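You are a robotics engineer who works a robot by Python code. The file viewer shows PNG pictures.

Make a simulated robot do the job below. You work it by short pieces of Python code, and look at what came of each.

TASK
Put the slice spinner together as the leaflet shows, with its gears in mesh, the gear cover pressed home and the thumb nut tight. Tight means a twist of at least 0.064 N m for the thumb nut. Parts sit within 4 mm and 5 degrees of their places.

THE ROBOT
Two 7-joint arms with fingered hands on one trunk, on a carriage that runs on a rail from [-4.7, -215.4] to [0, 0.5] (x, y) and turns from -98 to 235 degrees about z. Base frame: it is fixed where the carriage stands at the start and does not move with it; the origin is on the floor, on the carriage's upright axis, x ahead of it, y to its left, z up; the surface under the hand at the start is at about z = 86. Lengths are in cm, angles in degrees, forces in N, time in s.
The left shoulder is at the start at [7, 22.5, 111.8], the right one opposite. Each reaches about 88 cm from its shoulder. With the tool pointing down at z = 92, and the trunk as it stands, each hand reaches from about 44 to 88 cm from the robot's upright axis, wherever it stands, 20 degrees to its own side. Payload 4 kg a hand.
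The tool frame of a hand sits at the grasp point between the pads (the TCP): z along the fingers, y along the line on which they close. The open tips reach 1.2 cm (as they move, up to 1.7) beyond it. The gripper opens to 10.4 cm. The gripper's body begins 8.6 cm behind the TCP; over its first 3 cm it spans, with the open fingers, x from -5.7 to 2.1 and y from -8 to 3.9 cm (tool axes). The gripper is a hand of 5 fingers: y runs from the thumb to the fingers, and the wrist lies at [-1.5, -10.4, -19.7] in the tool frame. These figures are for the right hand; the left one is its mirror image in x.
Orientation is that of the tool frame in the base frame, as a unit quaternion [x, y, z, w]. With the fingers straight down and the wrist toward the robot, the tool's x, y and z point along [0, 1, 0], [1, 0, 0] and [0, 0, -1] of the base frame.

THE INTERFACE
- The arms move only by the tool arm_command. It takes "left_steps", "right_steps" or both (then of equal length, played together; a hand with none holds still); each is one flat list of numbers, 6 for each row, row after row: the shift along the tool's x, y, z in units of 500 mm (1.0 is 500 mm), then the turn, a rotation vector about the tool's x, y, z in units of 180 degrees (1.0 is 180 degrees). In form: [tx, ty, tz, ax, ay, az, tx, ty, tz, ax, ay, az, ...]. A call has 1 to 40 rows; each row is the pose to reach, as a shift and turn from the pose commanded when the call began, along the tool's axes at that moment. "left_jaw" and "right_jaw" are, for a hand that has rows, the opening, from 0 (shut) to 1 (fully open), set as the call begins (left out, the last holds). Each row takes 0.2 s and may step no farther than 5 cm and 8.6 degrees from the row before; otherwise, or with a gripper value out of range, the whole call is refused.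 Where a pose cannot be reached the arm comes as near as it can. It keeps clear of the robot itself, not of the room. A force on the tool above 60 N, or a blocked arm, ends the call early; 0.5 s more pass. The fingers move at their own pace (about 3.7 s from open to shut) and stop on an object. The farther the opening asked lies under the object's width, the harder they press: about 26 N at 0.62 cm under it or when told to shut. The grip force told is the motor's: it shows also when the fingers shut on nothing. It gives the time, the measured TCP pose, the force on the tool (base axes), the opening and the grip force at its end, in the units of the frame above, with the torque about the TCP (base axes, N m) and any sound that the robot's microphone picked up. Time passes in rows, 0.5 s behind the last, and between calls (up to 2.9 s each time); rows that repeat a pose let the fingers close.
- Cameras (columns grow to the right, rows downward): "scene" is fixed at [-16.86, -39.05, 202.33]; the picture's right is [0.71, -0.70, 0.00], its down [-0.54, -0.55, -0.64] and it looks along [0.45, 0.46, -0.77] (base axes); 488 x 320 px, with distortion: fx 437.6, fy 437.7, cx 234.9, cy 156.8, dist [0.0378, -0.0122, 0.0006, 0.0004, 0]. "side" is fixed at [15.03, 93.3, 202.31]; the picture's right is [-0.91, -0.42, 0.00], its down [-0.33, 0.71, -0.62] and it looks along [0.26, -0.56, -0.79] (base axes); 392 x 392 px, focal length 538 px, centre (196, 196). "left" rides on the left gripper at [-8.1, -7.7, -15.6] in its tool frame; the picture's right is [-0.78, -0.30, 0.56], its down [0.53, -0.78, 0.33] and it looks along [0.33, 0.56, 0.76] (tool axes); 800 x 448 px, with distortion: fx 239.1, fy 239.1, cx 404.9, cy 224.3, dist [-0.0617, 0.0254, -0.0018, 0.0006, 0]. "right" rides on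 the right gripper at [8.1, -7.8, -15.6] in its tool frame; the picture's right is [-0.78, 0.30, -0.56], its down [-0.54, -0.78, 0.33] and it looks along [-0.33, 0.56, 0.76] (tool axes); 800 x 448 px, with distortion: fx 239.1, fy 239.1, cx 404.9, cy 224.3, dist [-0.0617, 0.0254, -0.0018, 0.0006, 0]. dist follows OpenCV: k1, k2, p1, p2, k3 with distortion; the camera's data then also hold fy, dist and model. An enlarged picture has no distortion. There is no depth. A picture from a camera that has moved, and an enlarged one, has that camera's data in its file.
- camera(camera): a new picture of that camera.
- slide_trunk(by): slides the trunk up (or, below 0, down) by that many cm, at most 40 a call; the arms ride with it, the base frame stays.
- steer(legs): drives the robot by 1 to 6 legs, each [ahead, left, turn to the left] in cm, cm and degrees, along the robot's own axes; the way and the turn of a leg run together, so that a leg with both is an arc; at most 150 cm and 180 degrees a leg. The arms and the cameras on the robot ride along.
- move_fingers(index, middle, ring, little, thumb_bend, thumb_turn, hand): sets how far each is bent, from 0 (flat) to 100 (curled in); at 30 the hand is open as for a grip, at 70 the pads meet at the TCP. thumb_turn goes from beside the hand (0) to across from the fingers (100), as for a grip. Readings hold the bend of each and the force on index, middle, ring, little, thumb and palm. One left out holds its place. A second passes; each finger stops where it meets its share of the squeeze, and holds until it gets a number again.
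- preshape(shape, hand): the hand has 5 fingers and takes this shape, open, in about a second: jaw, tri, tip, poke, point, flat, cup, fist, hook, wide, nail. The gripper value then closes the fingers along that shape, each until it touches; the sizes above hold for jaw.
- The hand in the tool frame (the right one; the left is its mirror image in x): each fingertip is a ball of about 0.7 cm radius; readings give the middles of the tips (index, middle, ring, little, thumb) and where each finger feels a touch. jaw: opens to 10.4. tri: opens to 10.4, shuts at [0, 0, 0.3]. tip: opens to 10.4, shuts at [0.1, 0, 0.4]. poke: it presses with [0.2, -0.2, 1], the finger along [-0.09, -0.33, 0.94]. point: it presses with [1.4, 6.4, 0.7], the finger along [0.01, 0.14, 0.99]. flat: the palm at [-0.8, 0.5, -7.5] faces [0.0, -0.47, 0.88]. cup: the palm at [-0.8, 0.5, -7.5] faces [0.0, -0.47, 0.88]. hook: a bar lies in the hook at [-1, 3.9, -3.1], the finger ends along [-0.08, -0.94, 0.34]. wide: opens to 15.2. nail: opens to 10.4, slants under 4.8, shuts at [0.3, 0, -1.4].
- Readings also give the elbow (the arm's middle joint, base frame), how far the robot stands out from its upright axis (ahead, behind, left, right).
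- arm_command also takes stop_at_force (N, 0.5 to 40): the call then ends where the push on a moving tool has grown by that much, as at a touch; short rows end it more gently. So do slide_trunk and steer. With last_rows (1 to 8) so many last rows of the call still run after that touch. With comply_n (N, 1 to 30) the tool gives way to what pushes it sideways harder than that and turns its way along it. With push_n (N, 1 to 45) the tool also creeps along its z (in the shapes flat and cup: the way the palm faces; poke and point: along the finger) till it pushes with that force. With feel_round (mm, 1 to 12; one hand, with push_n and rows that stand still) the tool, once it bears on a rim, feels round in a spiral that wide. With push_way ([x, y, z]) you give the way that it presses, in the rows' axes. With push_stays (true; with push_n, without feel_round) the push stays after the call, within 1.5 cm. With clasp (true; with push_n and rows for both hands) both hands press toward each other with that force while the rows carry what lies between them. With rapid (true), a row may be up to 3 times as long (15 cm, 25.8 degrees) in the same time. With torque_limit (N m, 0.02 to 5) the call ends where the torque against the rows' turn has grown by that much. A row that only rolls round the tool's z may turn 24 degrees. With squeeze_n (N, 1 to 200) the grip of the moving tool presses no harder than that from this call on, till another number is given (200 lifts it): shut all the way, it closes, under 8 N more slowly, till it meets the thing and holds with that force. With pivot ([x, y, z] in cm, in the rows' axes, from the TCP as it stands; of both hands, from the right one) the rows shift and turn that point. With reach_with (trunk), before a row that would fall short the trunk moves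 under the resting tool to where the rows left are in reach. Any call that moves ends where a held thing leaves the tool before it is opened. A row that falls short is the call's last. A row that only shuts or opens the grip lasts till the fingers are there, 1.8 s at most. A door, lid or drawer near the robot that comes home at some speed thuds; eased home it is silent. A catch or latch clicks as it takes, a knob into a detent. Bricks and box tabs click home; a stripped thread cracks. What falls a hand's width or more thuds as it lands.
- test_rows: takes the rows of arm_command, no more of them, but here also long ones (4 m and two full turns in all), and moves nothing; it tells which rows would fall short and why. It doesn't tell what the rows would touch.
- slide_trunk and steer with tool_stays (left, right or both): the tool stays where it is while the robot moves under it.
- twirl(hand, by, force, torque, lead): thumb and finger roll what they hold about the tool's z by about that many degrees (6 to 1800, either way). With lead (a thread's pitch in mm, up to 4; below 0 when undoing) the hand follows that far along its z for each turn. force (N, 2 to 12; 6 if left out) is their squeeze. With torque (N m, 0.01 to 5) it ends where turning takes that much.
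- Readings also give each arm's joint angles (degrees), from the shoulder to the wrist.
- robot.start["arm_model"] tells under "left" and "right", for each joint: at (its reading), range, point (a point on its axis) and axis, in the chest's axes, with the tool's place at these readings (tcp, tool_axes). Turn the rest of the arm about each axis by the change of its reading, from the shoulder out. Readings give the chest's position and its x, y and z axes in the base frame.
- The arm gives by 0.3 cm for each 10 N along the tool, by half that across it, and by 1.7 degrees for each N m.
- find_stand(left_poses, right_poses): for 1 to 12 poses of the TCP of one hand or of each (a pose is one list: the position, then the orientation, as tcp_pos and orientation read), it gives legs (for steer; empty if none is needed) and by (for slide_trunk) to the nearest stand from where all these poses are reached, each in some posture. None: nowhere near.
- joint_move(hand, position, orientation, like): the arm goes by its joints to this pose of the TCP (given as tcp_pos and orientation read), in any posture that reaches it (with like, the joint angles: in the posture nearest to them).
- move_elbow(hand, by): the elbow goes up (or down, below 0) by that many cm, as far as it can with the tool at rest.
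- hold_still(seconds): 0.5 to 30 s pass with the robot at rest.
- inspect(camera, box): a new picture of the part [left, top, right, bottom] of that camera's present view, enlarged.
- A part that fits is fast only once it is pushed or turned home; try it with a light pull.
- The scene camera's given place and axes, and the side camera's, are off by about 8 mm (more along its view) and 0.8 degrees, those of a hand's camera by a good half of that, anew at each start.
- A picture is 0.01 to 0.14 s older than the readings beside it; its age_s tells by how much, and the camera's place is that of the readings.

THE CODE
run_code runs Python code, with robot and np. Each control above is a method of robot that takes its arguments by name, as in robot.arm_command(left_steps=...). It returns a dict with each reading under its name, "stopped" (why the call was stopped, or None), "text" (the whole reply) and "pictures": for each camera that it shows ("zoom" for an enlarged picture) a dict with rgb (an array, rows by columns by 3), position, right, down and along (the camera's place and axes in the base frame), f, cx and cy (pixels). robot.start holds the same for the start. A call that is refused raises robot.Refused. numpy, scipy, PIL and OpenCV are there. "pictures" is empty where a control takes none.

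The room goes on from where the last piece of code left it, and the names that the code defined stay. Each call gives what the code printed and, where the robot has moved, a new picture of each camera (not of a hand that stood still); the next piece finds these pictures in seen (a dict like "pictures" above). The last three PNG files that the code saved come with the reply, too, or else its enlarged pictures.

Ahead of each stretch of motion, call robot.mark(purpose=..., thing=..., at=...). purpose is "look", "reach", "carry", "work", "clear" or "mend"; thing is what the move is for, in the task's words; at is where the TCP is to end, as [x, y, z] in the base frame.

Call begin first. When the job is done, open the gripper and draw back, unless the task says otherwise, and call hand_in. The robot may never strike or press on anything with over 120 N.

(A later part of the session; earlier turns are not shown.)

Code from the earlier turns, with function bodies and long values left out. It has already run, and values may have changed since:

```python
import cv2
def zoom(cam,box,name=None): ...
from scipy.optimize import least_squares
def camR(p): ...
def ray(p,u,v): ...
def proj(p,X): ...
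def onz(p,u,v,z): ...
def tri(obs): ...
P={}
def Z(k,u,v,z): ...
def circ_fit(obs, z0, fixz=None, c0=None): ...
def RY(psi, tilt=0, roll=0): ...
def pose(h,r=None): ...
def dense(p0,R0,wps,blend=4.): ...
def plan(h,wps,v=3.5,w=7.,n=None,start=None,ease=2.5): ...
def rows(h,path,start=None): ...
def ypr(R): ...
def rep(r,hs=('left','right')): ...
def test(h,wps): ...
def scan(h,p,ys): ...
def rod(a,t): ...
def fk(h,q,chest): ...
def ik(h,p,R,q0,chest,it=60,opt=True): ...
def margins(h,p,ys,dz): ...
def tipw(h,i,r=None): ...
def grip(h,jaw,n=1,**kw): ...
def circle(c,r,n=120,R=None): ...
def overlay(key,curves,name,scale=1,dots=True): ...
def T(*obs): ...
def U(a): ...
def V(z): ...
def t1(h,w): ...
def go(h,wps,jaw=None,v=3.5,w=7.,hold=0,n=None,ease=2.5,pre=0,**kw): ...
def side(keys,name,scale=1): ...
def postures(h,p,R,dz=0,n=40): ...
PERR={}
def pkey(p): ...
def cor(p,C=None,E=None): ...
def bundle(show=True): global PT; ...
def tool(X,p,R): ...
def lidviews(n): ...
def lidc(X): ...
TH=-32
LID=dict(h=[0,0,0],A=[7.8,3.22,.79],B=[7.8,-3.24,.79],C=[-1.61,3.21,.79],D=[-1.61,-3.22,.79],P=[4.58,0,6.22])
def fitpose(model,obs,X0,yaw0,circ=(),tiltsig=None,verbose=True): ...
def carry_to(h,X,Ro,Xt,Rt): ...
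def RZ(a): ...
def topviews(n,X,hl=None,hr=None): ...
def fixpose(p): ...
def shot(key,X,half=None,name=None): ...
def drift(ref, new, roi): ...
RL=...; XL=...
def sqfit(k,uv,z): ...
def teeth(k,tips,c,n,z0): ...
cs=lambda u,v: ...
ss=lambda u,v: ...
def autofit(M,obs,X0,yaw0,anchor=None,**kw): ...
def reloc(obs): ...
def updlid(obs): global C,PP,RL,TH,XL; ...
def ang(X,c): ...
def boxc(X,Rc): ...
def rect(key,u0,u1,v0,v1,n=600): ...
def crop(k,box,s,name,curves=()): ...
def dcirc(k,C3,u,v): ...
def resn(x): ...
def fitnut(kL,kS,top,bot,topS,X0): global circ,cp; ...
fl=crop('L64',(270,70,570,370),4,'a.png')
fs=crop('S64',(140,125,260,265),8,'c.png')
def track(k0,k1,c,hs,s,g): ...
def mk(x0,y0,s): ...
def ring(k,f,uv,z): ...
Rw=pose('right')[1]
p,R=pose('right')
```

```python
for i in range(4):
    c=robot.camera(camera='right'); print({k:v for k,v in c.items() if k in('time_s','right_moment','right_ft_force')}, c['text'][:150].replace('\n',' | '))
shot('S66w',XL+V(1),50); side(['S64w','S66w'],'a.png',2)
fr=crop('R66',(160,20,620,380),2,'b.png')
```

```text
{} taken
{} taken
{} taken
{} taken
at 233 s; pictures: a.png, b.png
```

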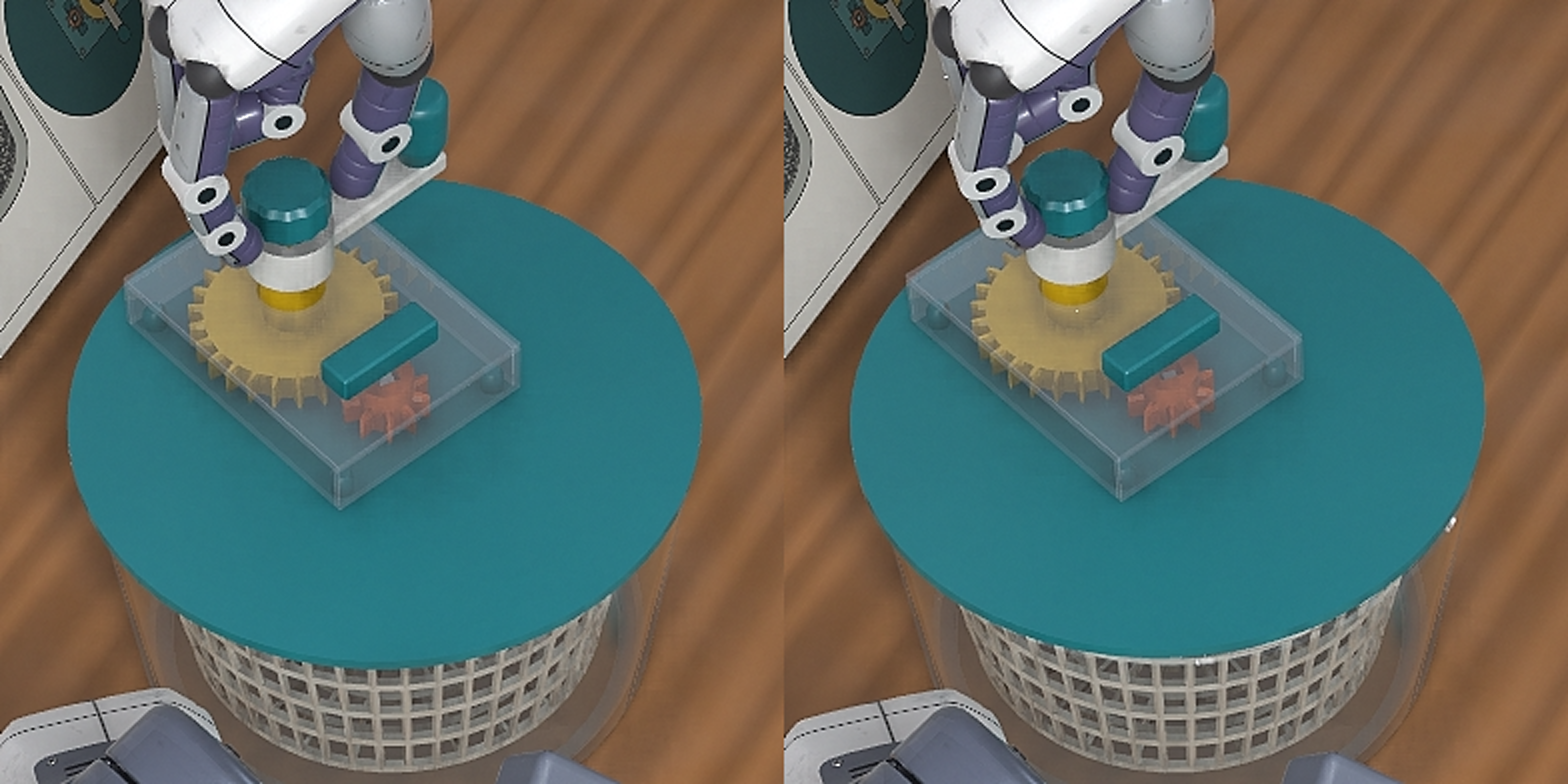

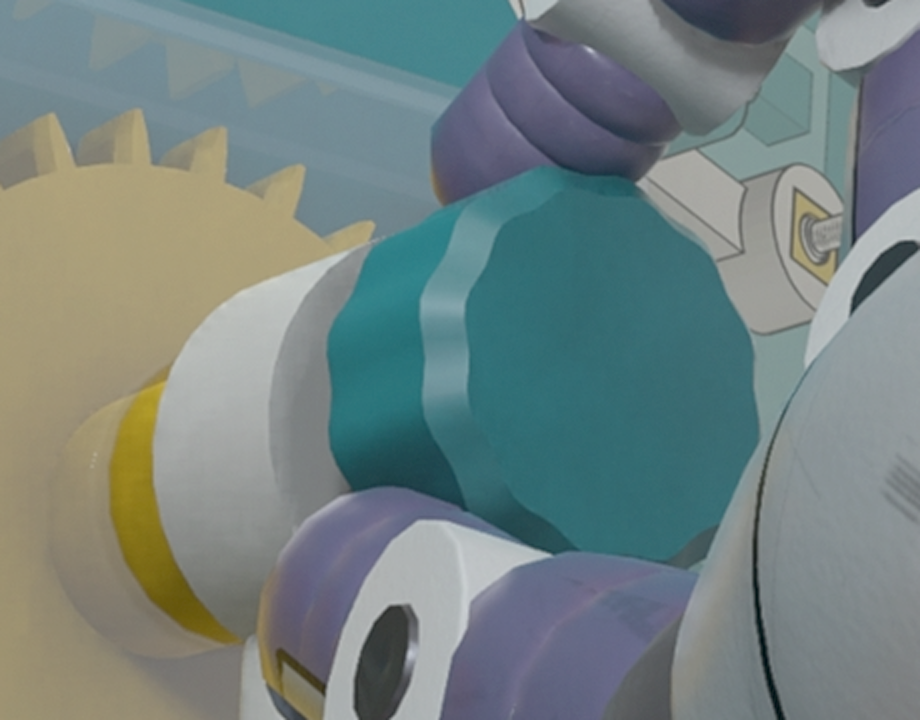

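```python
p,R=pose('right'); cN=p+R.apply([-.4,.2,0]); D=RZ(-7)
tgt=cN+D.apply(p-cN)+[-.25,.14,-.2]
r=go('right',[(tgt,D*R)],n=6,hold=2,ease=1.,torque_limit=0.07)
shot('S67w',XL+V(1),50); side(['S64w','S67w'],'a.png',2)
shot('R67',np.array([59.6,12.4,103.3]));shot('L67',np.array([59.6,12.4,103.3]),None,'c.png')
fr=crop('R67',(160,20,620,380),2,'b.png')
```

```text
t 235.6 stopped: None chest [-0.07, 0.02, 111.89]
   left_mean force [0.23, 0.13, -0.18]
   right_mean force [-2.57, 1.58, 2.05]
   right joints allow a turn about the tool's z of [80.0, -10.0]
  right [59.04, 12.77, 103.67] [43.07 -0.63  0.27] F [-1.6, 2.1, 0.1] M [-0.07, -0.09, 0.01] gap 1.67 grip 22.0 tip
    ff [0.0, 0.0, 0.1, 0.0, 0.0, 0.0] tips [[0.24, 0.68, 0.05], [-0.81, -0.19, -5.9], [-2.48, -0.34, -6.53], [-3.67, -0.63, -7.0], [0.55, -0.54, -0.01]] q [107.0, 7.6, -94.1, 77.5, -91.6, 58.5, -148.4] elbow [39.53, -24.88, 121.51]
at 236 s; pictures: scene, right, side, a.png, c.png, b.png
```

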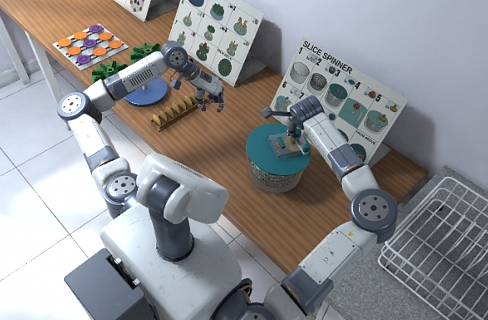

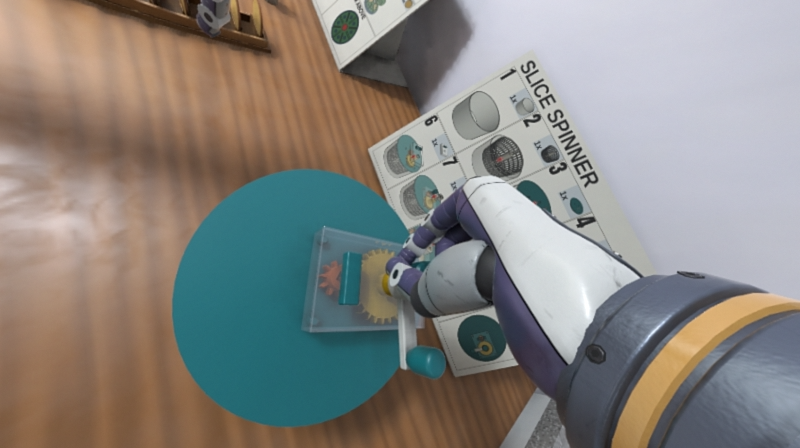

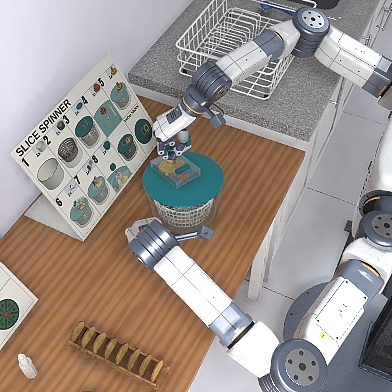

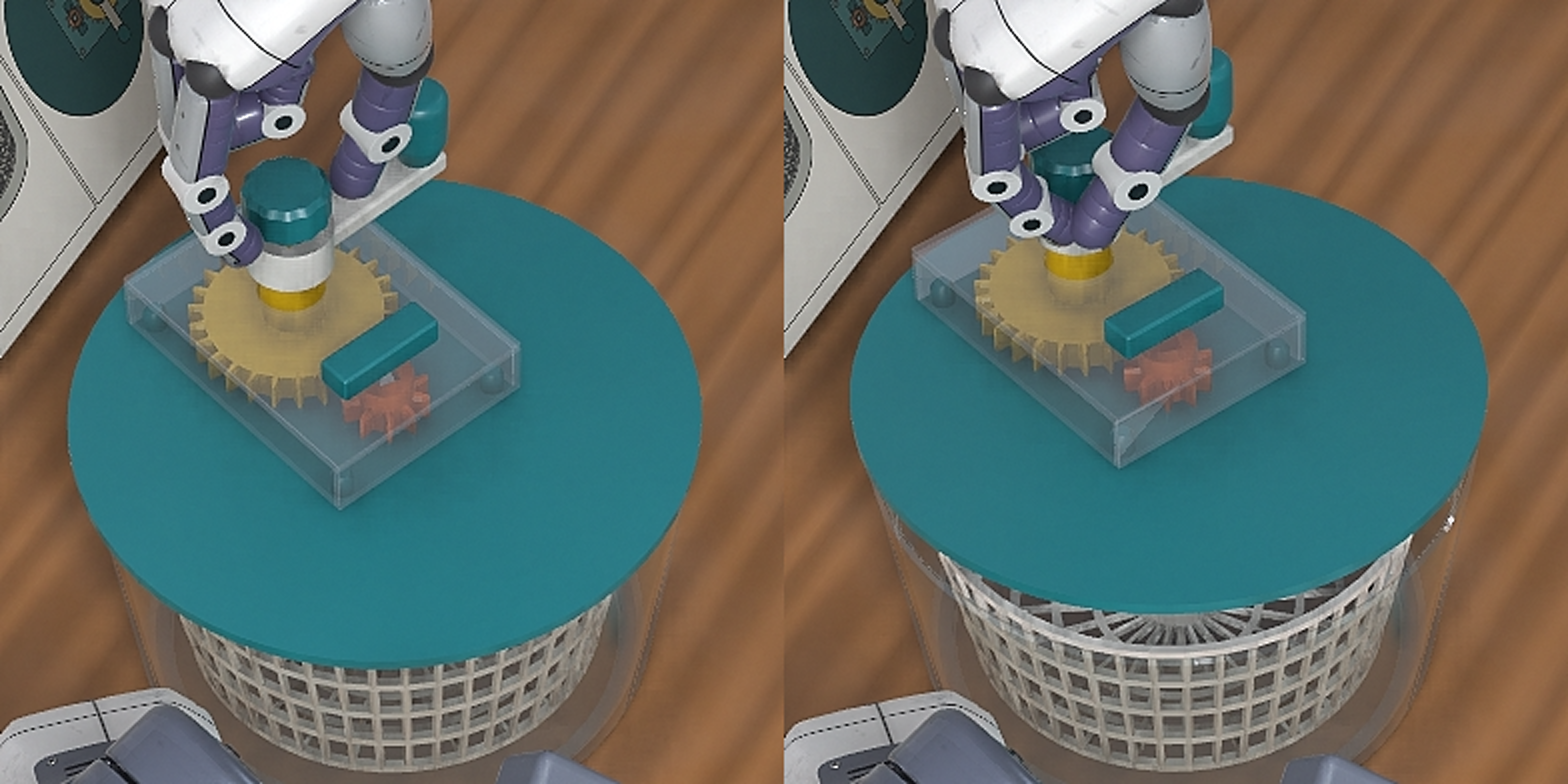

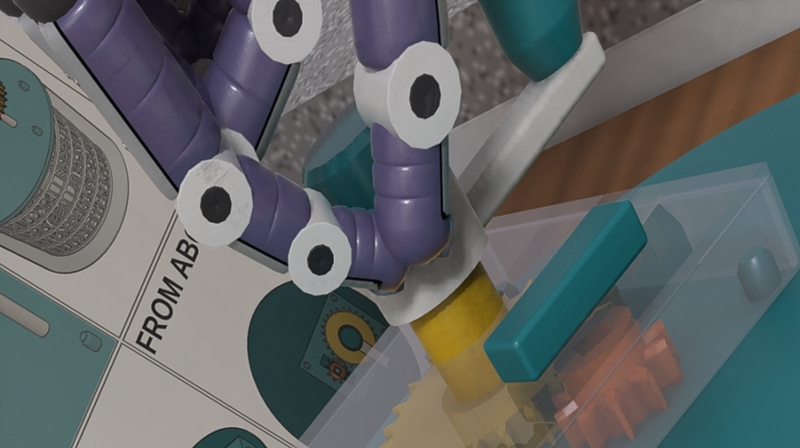

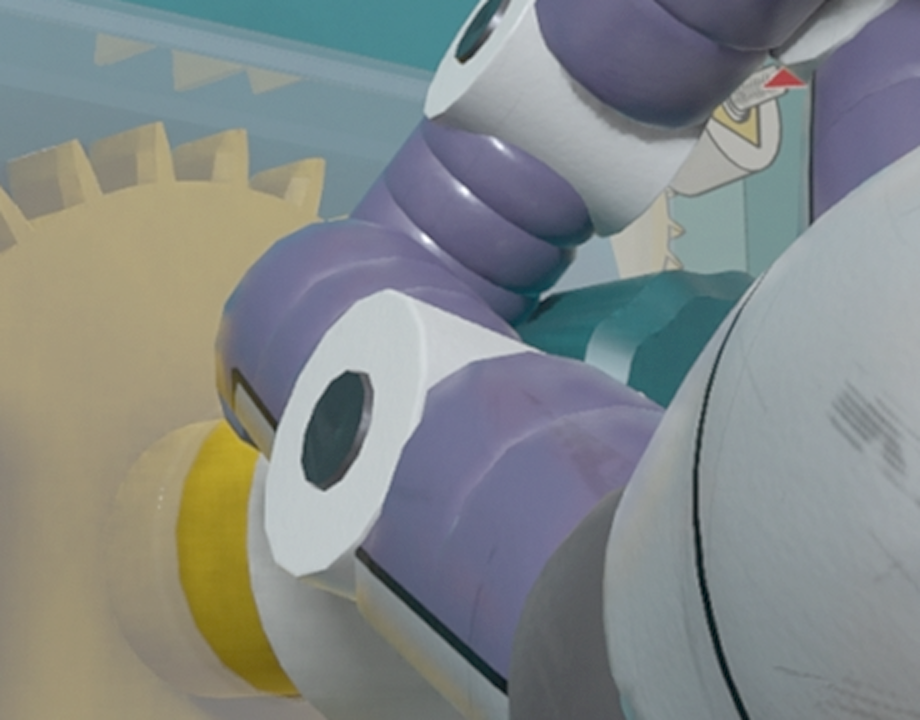

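```python
print(r['text'])
G=np.array([55.4,14.2,99.5])
shot('L68',G,None,'a.png');shot('R68',G,None,'b.png');shot('C68',G);shot('S68',G);side(['C68','S68'],'c.png',2)
side(['L68'],'a.png',2);side(['R68'],'b.png',2)
```

```text
time_s: 235.6
left_tcp_pos: [49.92, 38.94, 101.81]
left_orientation: [0.939, 0.345, 0.0, 0.005]
left_ft_force: [-0.9, -0.1, 0.4]
left_mean force: [0.23, 0.13, -0.18]
left_moment: [0.02, -0.03, -0.02]
left_finger_gap: 3.31
left_grip_force: 0.1
left_shape: tip
left_bend: [56.0, 93.0, 95.0, 96.0, 57.0, 100.0]
left_finger forces: [0.0, 0.0, 0.0, 0.0, 0.0, 0.0]
left_fingertips: [[0.02, 2.41, 0.41], [0.94, -0.41, -4.72], [2.54, -0.71, -5.66], [3.74, -0.79, -6.16], [0.05, -2.53, 0.3]]
left_joint angles: [87.9, 80.3, -71.1, 98.3, 111.5, -74.5, -31.2]
left_elbow: [14.66, 55.47, 111.92]
right_tcp_pos: [59.04, 12.77, 103.67]
right_orientation: [0.398, 0.917, 0.006, 0.0]
right_ft_force: [-1.6, 2.1, 0.1]
right_mean force: [-2.57, 1.58, 2.05]
right_moment: [-0.07, -0.09, 0.01]
right_finger_gap: 1.67
right_grip_force: 22.0
right_shape: tip
right_bend: [71.0, 100.0, 100.0, 100.0, 64.0, 99.0]
right_finger forces: [0.0, 0.0, 0.1, 0.0, 0.0, 0.0]
right_fingertips: [[0.24, 0.68, 0.05], [-0.81, -0.19, -5.9], [-2.48, -0.34, -6.53], [-3.67, -0.63, -7.0], [0.55, -0.54, -0.01]]
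right_joint angles: [107.0, 7.6, -94.1, 77.5, -91.6, 58.5, -148.4]
right_elbow: [39.53, -24.88, 121.51]
right joints allow a turn about the tool's z of: [80.0, -10.0]
trunk travel left (down, up): [-61.3, 32.7]
robot x, y, heading: [-0.05, -0.24, -0.2]
stands out: [65.0, 22.8, 62.0, 237.7]
chest position: [-0.07, 0.02, 111.89]
chest axes: [[1.0, 0.0002, 0.0008], [-0.0002, 1.0, -0.0005], [-0.0008, 0.0005, 1.0]]
at 236 s; pictures: c.png, a.png, b.png
```

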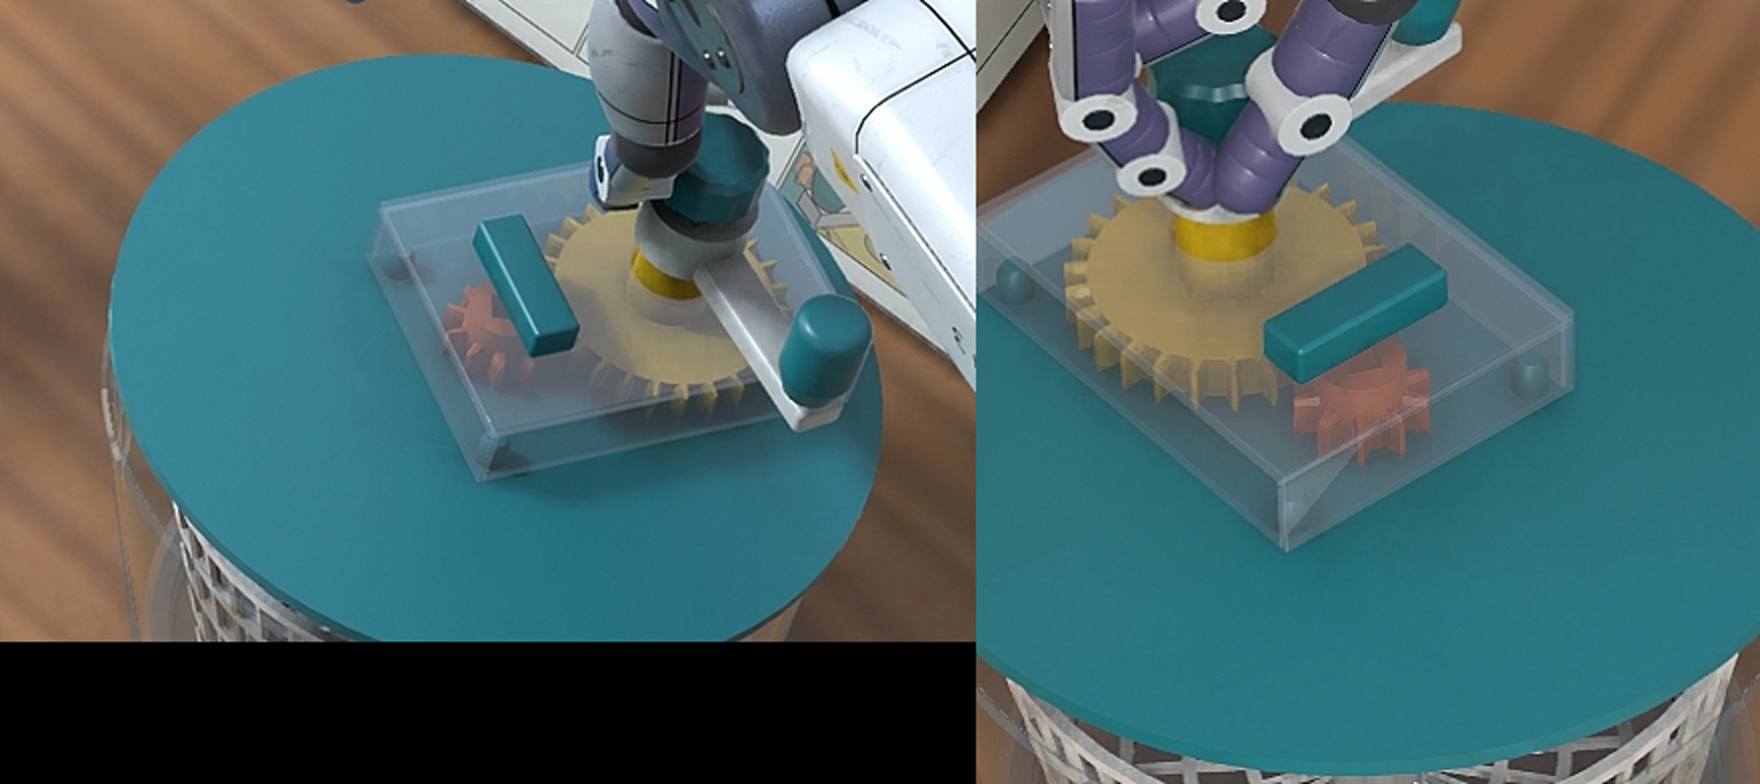

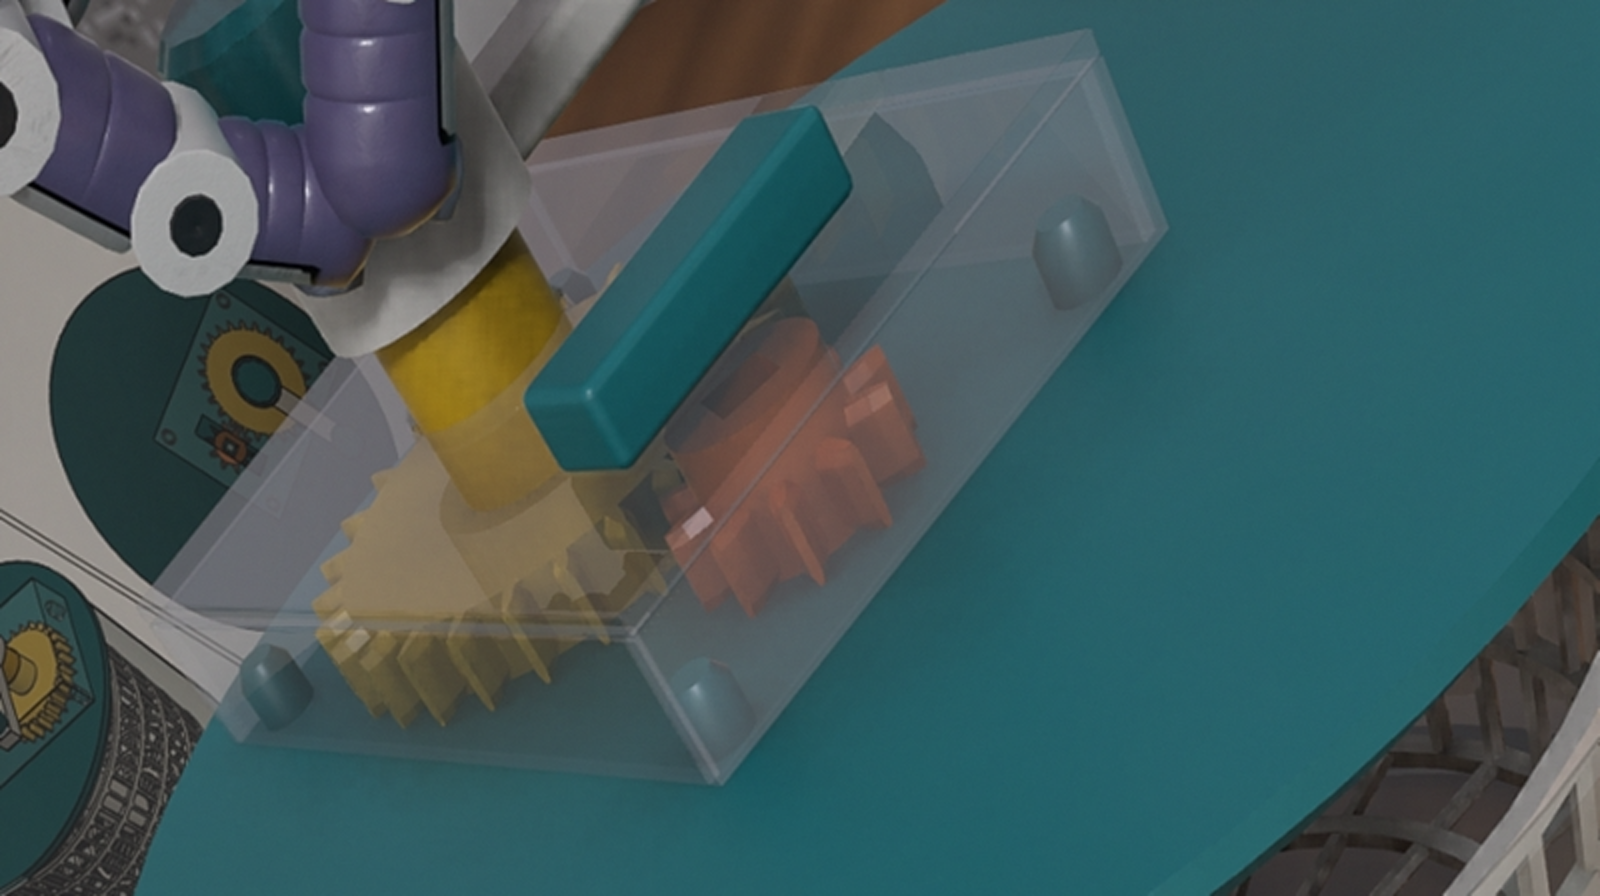

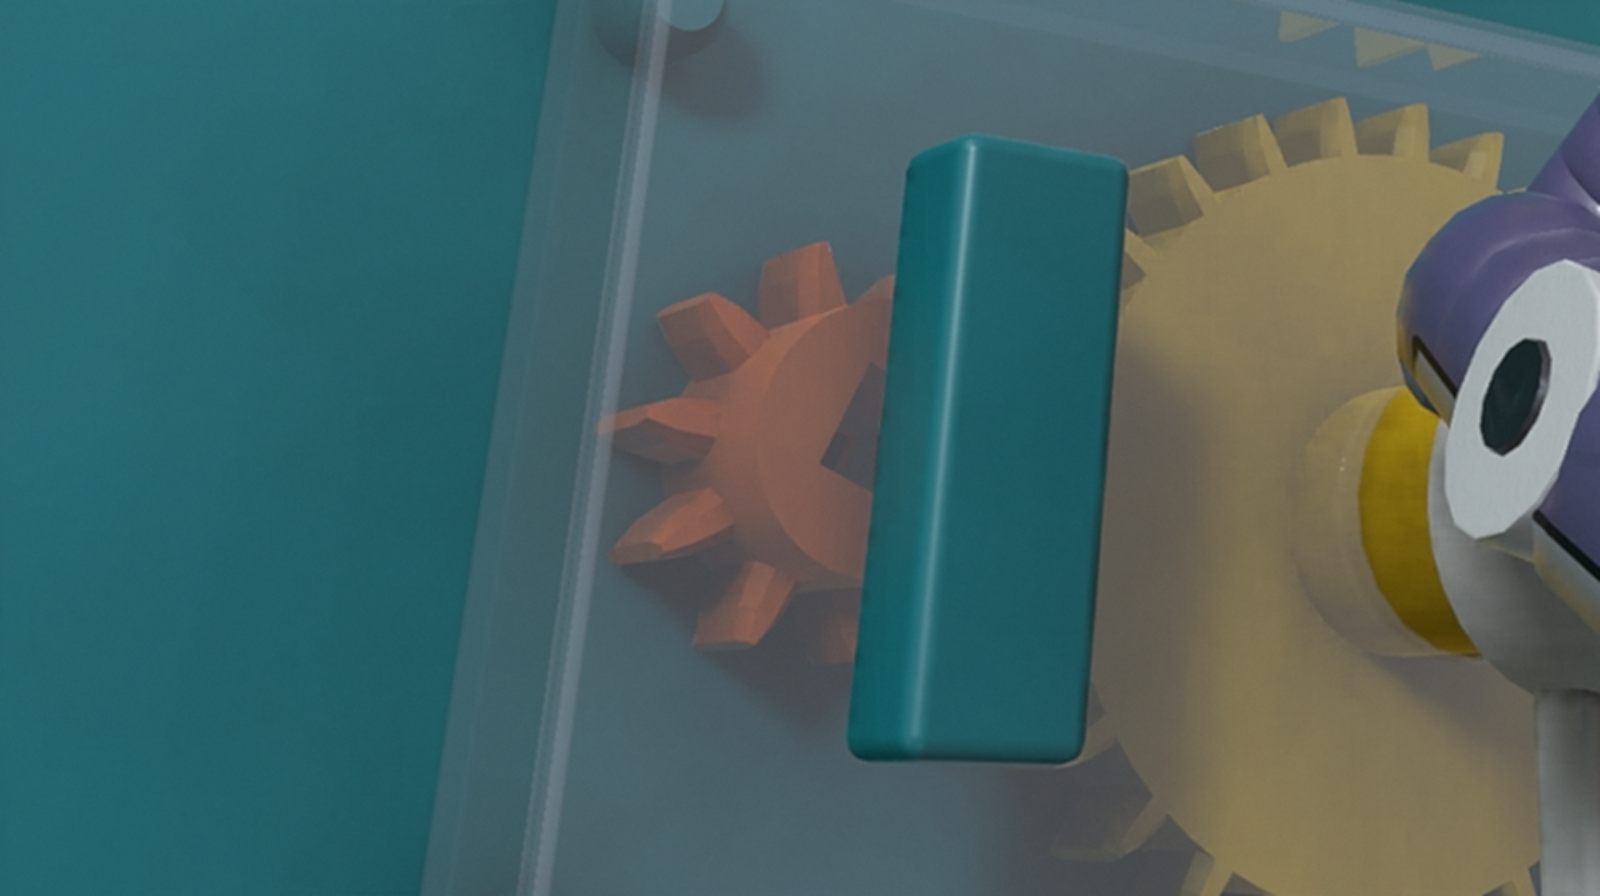

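```python
CM={n:RL.inv().apply(PT[n]-XL) for n in('nc1','nc2','nc3','nc4','nb1','nb2','nb3','nb4','nP','nA','nB','nC','nD')}
h2=lambda u,v:(u/2-.25,v/2-.25)
PERR[pkey(P['L68'])]=PERR[pkey(P['L58'])]
obs=[('nc2','L68',*h2(1092,30)),('nb2','L68',*h2(1168,228)),('nc3','L68',*h2(632,632)),('nb3','L68',*h2(720,784)),('nc4','L68',*h2(150,605)),('nb4','L68',*h2(236,741)),
('nc3','S68',*ss(1283,480)),('nb3','S68',*ss(1288,552)),('nc2','S68',*ss(1573,310)),('nb2','S68',*ss(1575,388)),
('nc3','C68',*cs(381,201)),('nb3','C68',*cs(366,256)),('nc2','C68',*cs(487,417)),('nb2','C68',*cs(479,482))]
Xt,Rt=fitpose(CM,obs,XL+V(1.4),TH+6)
ax=Rt.apply([0,0,1]); print('axis',ax,'tilt',np.degrees(np.arccos(ax[2])),'toward',np.degrees(np.arctan2(ax[1],ax[0])))
nb=Xt+Rt.apply(CM['nP']*[1,1,0]+V(102.33-97.31)); print('nut bottom',nb,'nut mid',nb+1.15*ax)
p,R=pose('right'); print('tool',tool(nb,p,R),tool(nb+.62*ax,p,R),tool(nb+1.9*ax,p,R))
for t in r['right_fingertips']:
    w=p+R.apply(t); d=w-nb; print(w.round(2),'h',round(d@ax,2),'r',np.linalg.norm(d-(d@ax)*ax).round(2))
print('shaft top in lid frame',Rt.inv().apply(np.array([55.45,14.45,98.98])-Xt))
shot('L68w',XL+V(-1),160); shot('C68w',XL+V(-2),50); shot('R68w',XL,200)
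side(['L62w','L68w'],'a.png',1); side(['C68w'],'b.png',3); side(['R68w'],'c.png',1)
print(LID)
```

```text
pos [55.69 13.91 98.41] tilt about x,y [5.81 3.38] yaw -25.34 res [ 1.1 -0.2  1.3 -2.9 -4.7 -1.7  1.   3.4 -5.3  2.5  0.4 -1.  -1.3 -0.3 -2.   0.8 -0.2  2.  -0.9  0.1 -0.2  1.9  0.2 -0.2  3.   8.1 -1.1  0.4  0. ]
axis [ 0.059 -0.101  0.993] tilt 6.719464964297283 toward -59.76376883092782
nut bottom [ 60.11   11.469 102.955] nut mid [ 60.178  11.353 104.098]
tool [-1.68 -0.11  0.71] [-1.75 -0.12  0.09] [-1.89 -0.14 -1.18]
[ 59.37  13.41 103.63] h 0.43 r 2.14
[ 59.43  11.98 109.56] h 6.47 r 1.59
[ 60.45  10.65 110.18] h 7.28 r 0.12
[ 61.05   9.58 110.65] h 7.88 r 1.2
[ 58.27  12.8  103.68] h 0.47 r 2.34
shaft top in lid frame [-0.496  0.417  0.496]
{'h': [0, 0, 0], 'A': [7.8, 3.22, 0.79], 'B': [7.8, -3.24, 0.79], 'C': [-1.61, 3.21, 0.79], 'D': [-1.61, -3.22, 0.79], 'P': [4.58, 0, 6.22], 'c1': [np.float64(8.51), np.float64(-3.89), np.float64(2.1)], 'c2': [np.float64(-2.31), np.float64(-3.89), np.float64(2.1)], 'c3': [np.float64(-2.31), np.float64(3.89), np.float64(2.1)], 'c4': [np.float64(8.51), np.float64(3.89), np.float64(2.1)], 'b1': [np.float64(8.51), np.float64(-3.89), np.float64(0.0)], 'b2': [np.float64(-2.31), np.float64(-3.89), np.float64(0.0)], 'b3': [np.float64(-2.31), np.float64(3.89), np.float64(0.0)], 'b4': [np.float64(8.51), np.float64(3.89), np.float64(0.0)], 'g1': [np.float64(0.75), np.float64(-1.99), np.float64(3.12)], 'g2': [np.float64(-0.43999999999999995), np.float64(-1.99), np.float64(3.12)], 'g3': [np.float64(-0.43999999999999995), np.float64(1.99), np.float64(3.12)], 'g4': [np.float64(0.75), np.float64(1.99), np.float64(3.12)]}
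at 236 s; pictures: a.png, b.png, c.png
```

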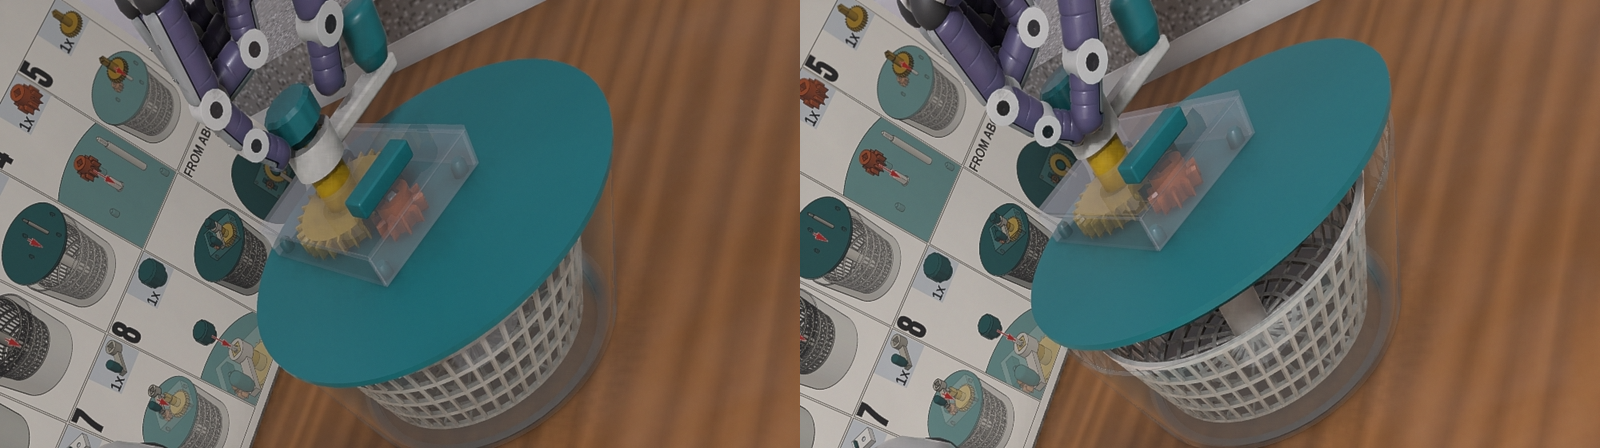

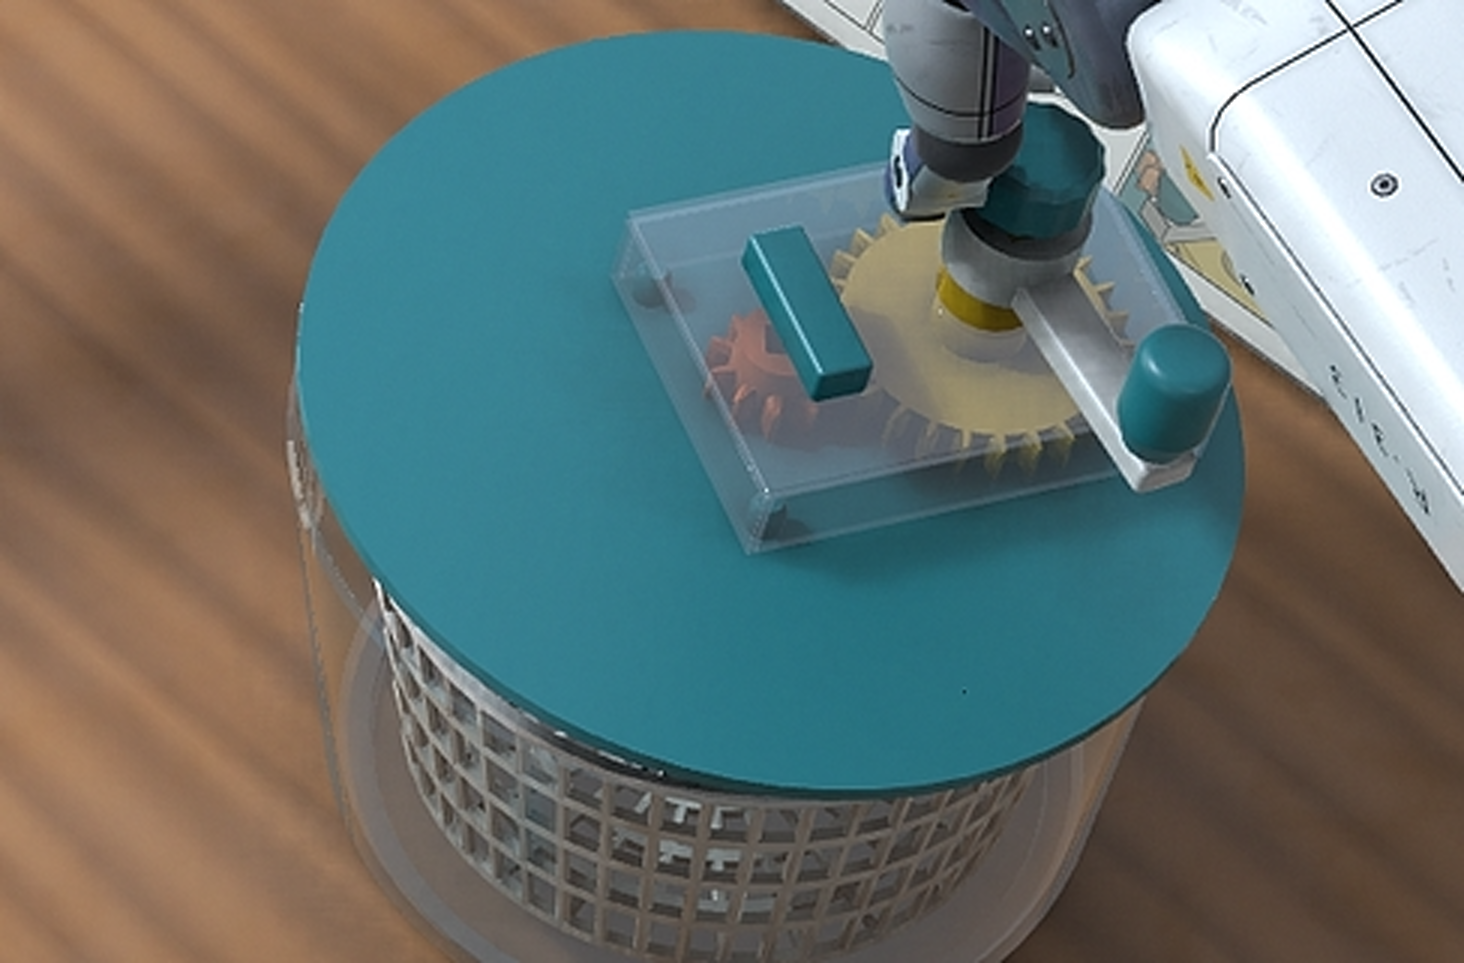

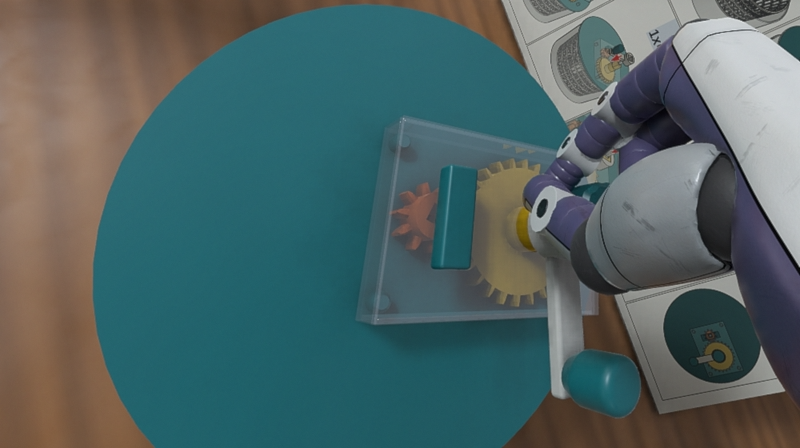

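```python
p,R=pose('right'); tgt=p+1.7*U(120)+V(-.3)
robot.mark(purpose='mend',thing='lid',at=[float(x) for x in tgt.round(2)])
r=go('right',[(p+.7*U(120)+V(-.3),R),(tgt,R)],v=.13)
G=np.array([55.4,14.4,98.8])
shot('L69',G,None,'a.png');shot('R69',G,None,'b.png');shot('C69',G);shot('S69',G);side(['C69','S69'],'c.png',2)
side(['L69'],'a.png',2);side(['R69'],'b.png',2)
```

```text
t 237.1 stopped: stopped in row 2 (right hand): the held thing left the tool; the commanded pose is now the measured one chest [-0.02, 0.02, 111.89]
   right joints allow a turn about the tool's z of [80.0, -10.0]
   stopped in row 2 (right hand) the held thing left the tool; the commanded pose is now the measured one
  right [59.26, 12.68, 103.51] [42.71 -0.68  0.17] F [-1.5, 2.4, 0.4] M [0.02, 0.02, 0.01] gap 0.66 grip 21.7 tip
    ff [0.0, 0.1, 0.0, 0.0, 0.0, 0.0] tips [[0.12, 0.77, 0.22], [-0.88, -0.4, -5.46], [-2.41, -0.65, -6.28], [-3.63, -0.84, -6.76], [0.76, 0.44, -0.04]] q [107.0, 7.4, -94.2, 77.3, -91.7, 58.7, -148.1] elbow [39.33, -24.76, 121.53]
at 238 s; pictures: scene, right, side, c.png, a.png, b.png
```

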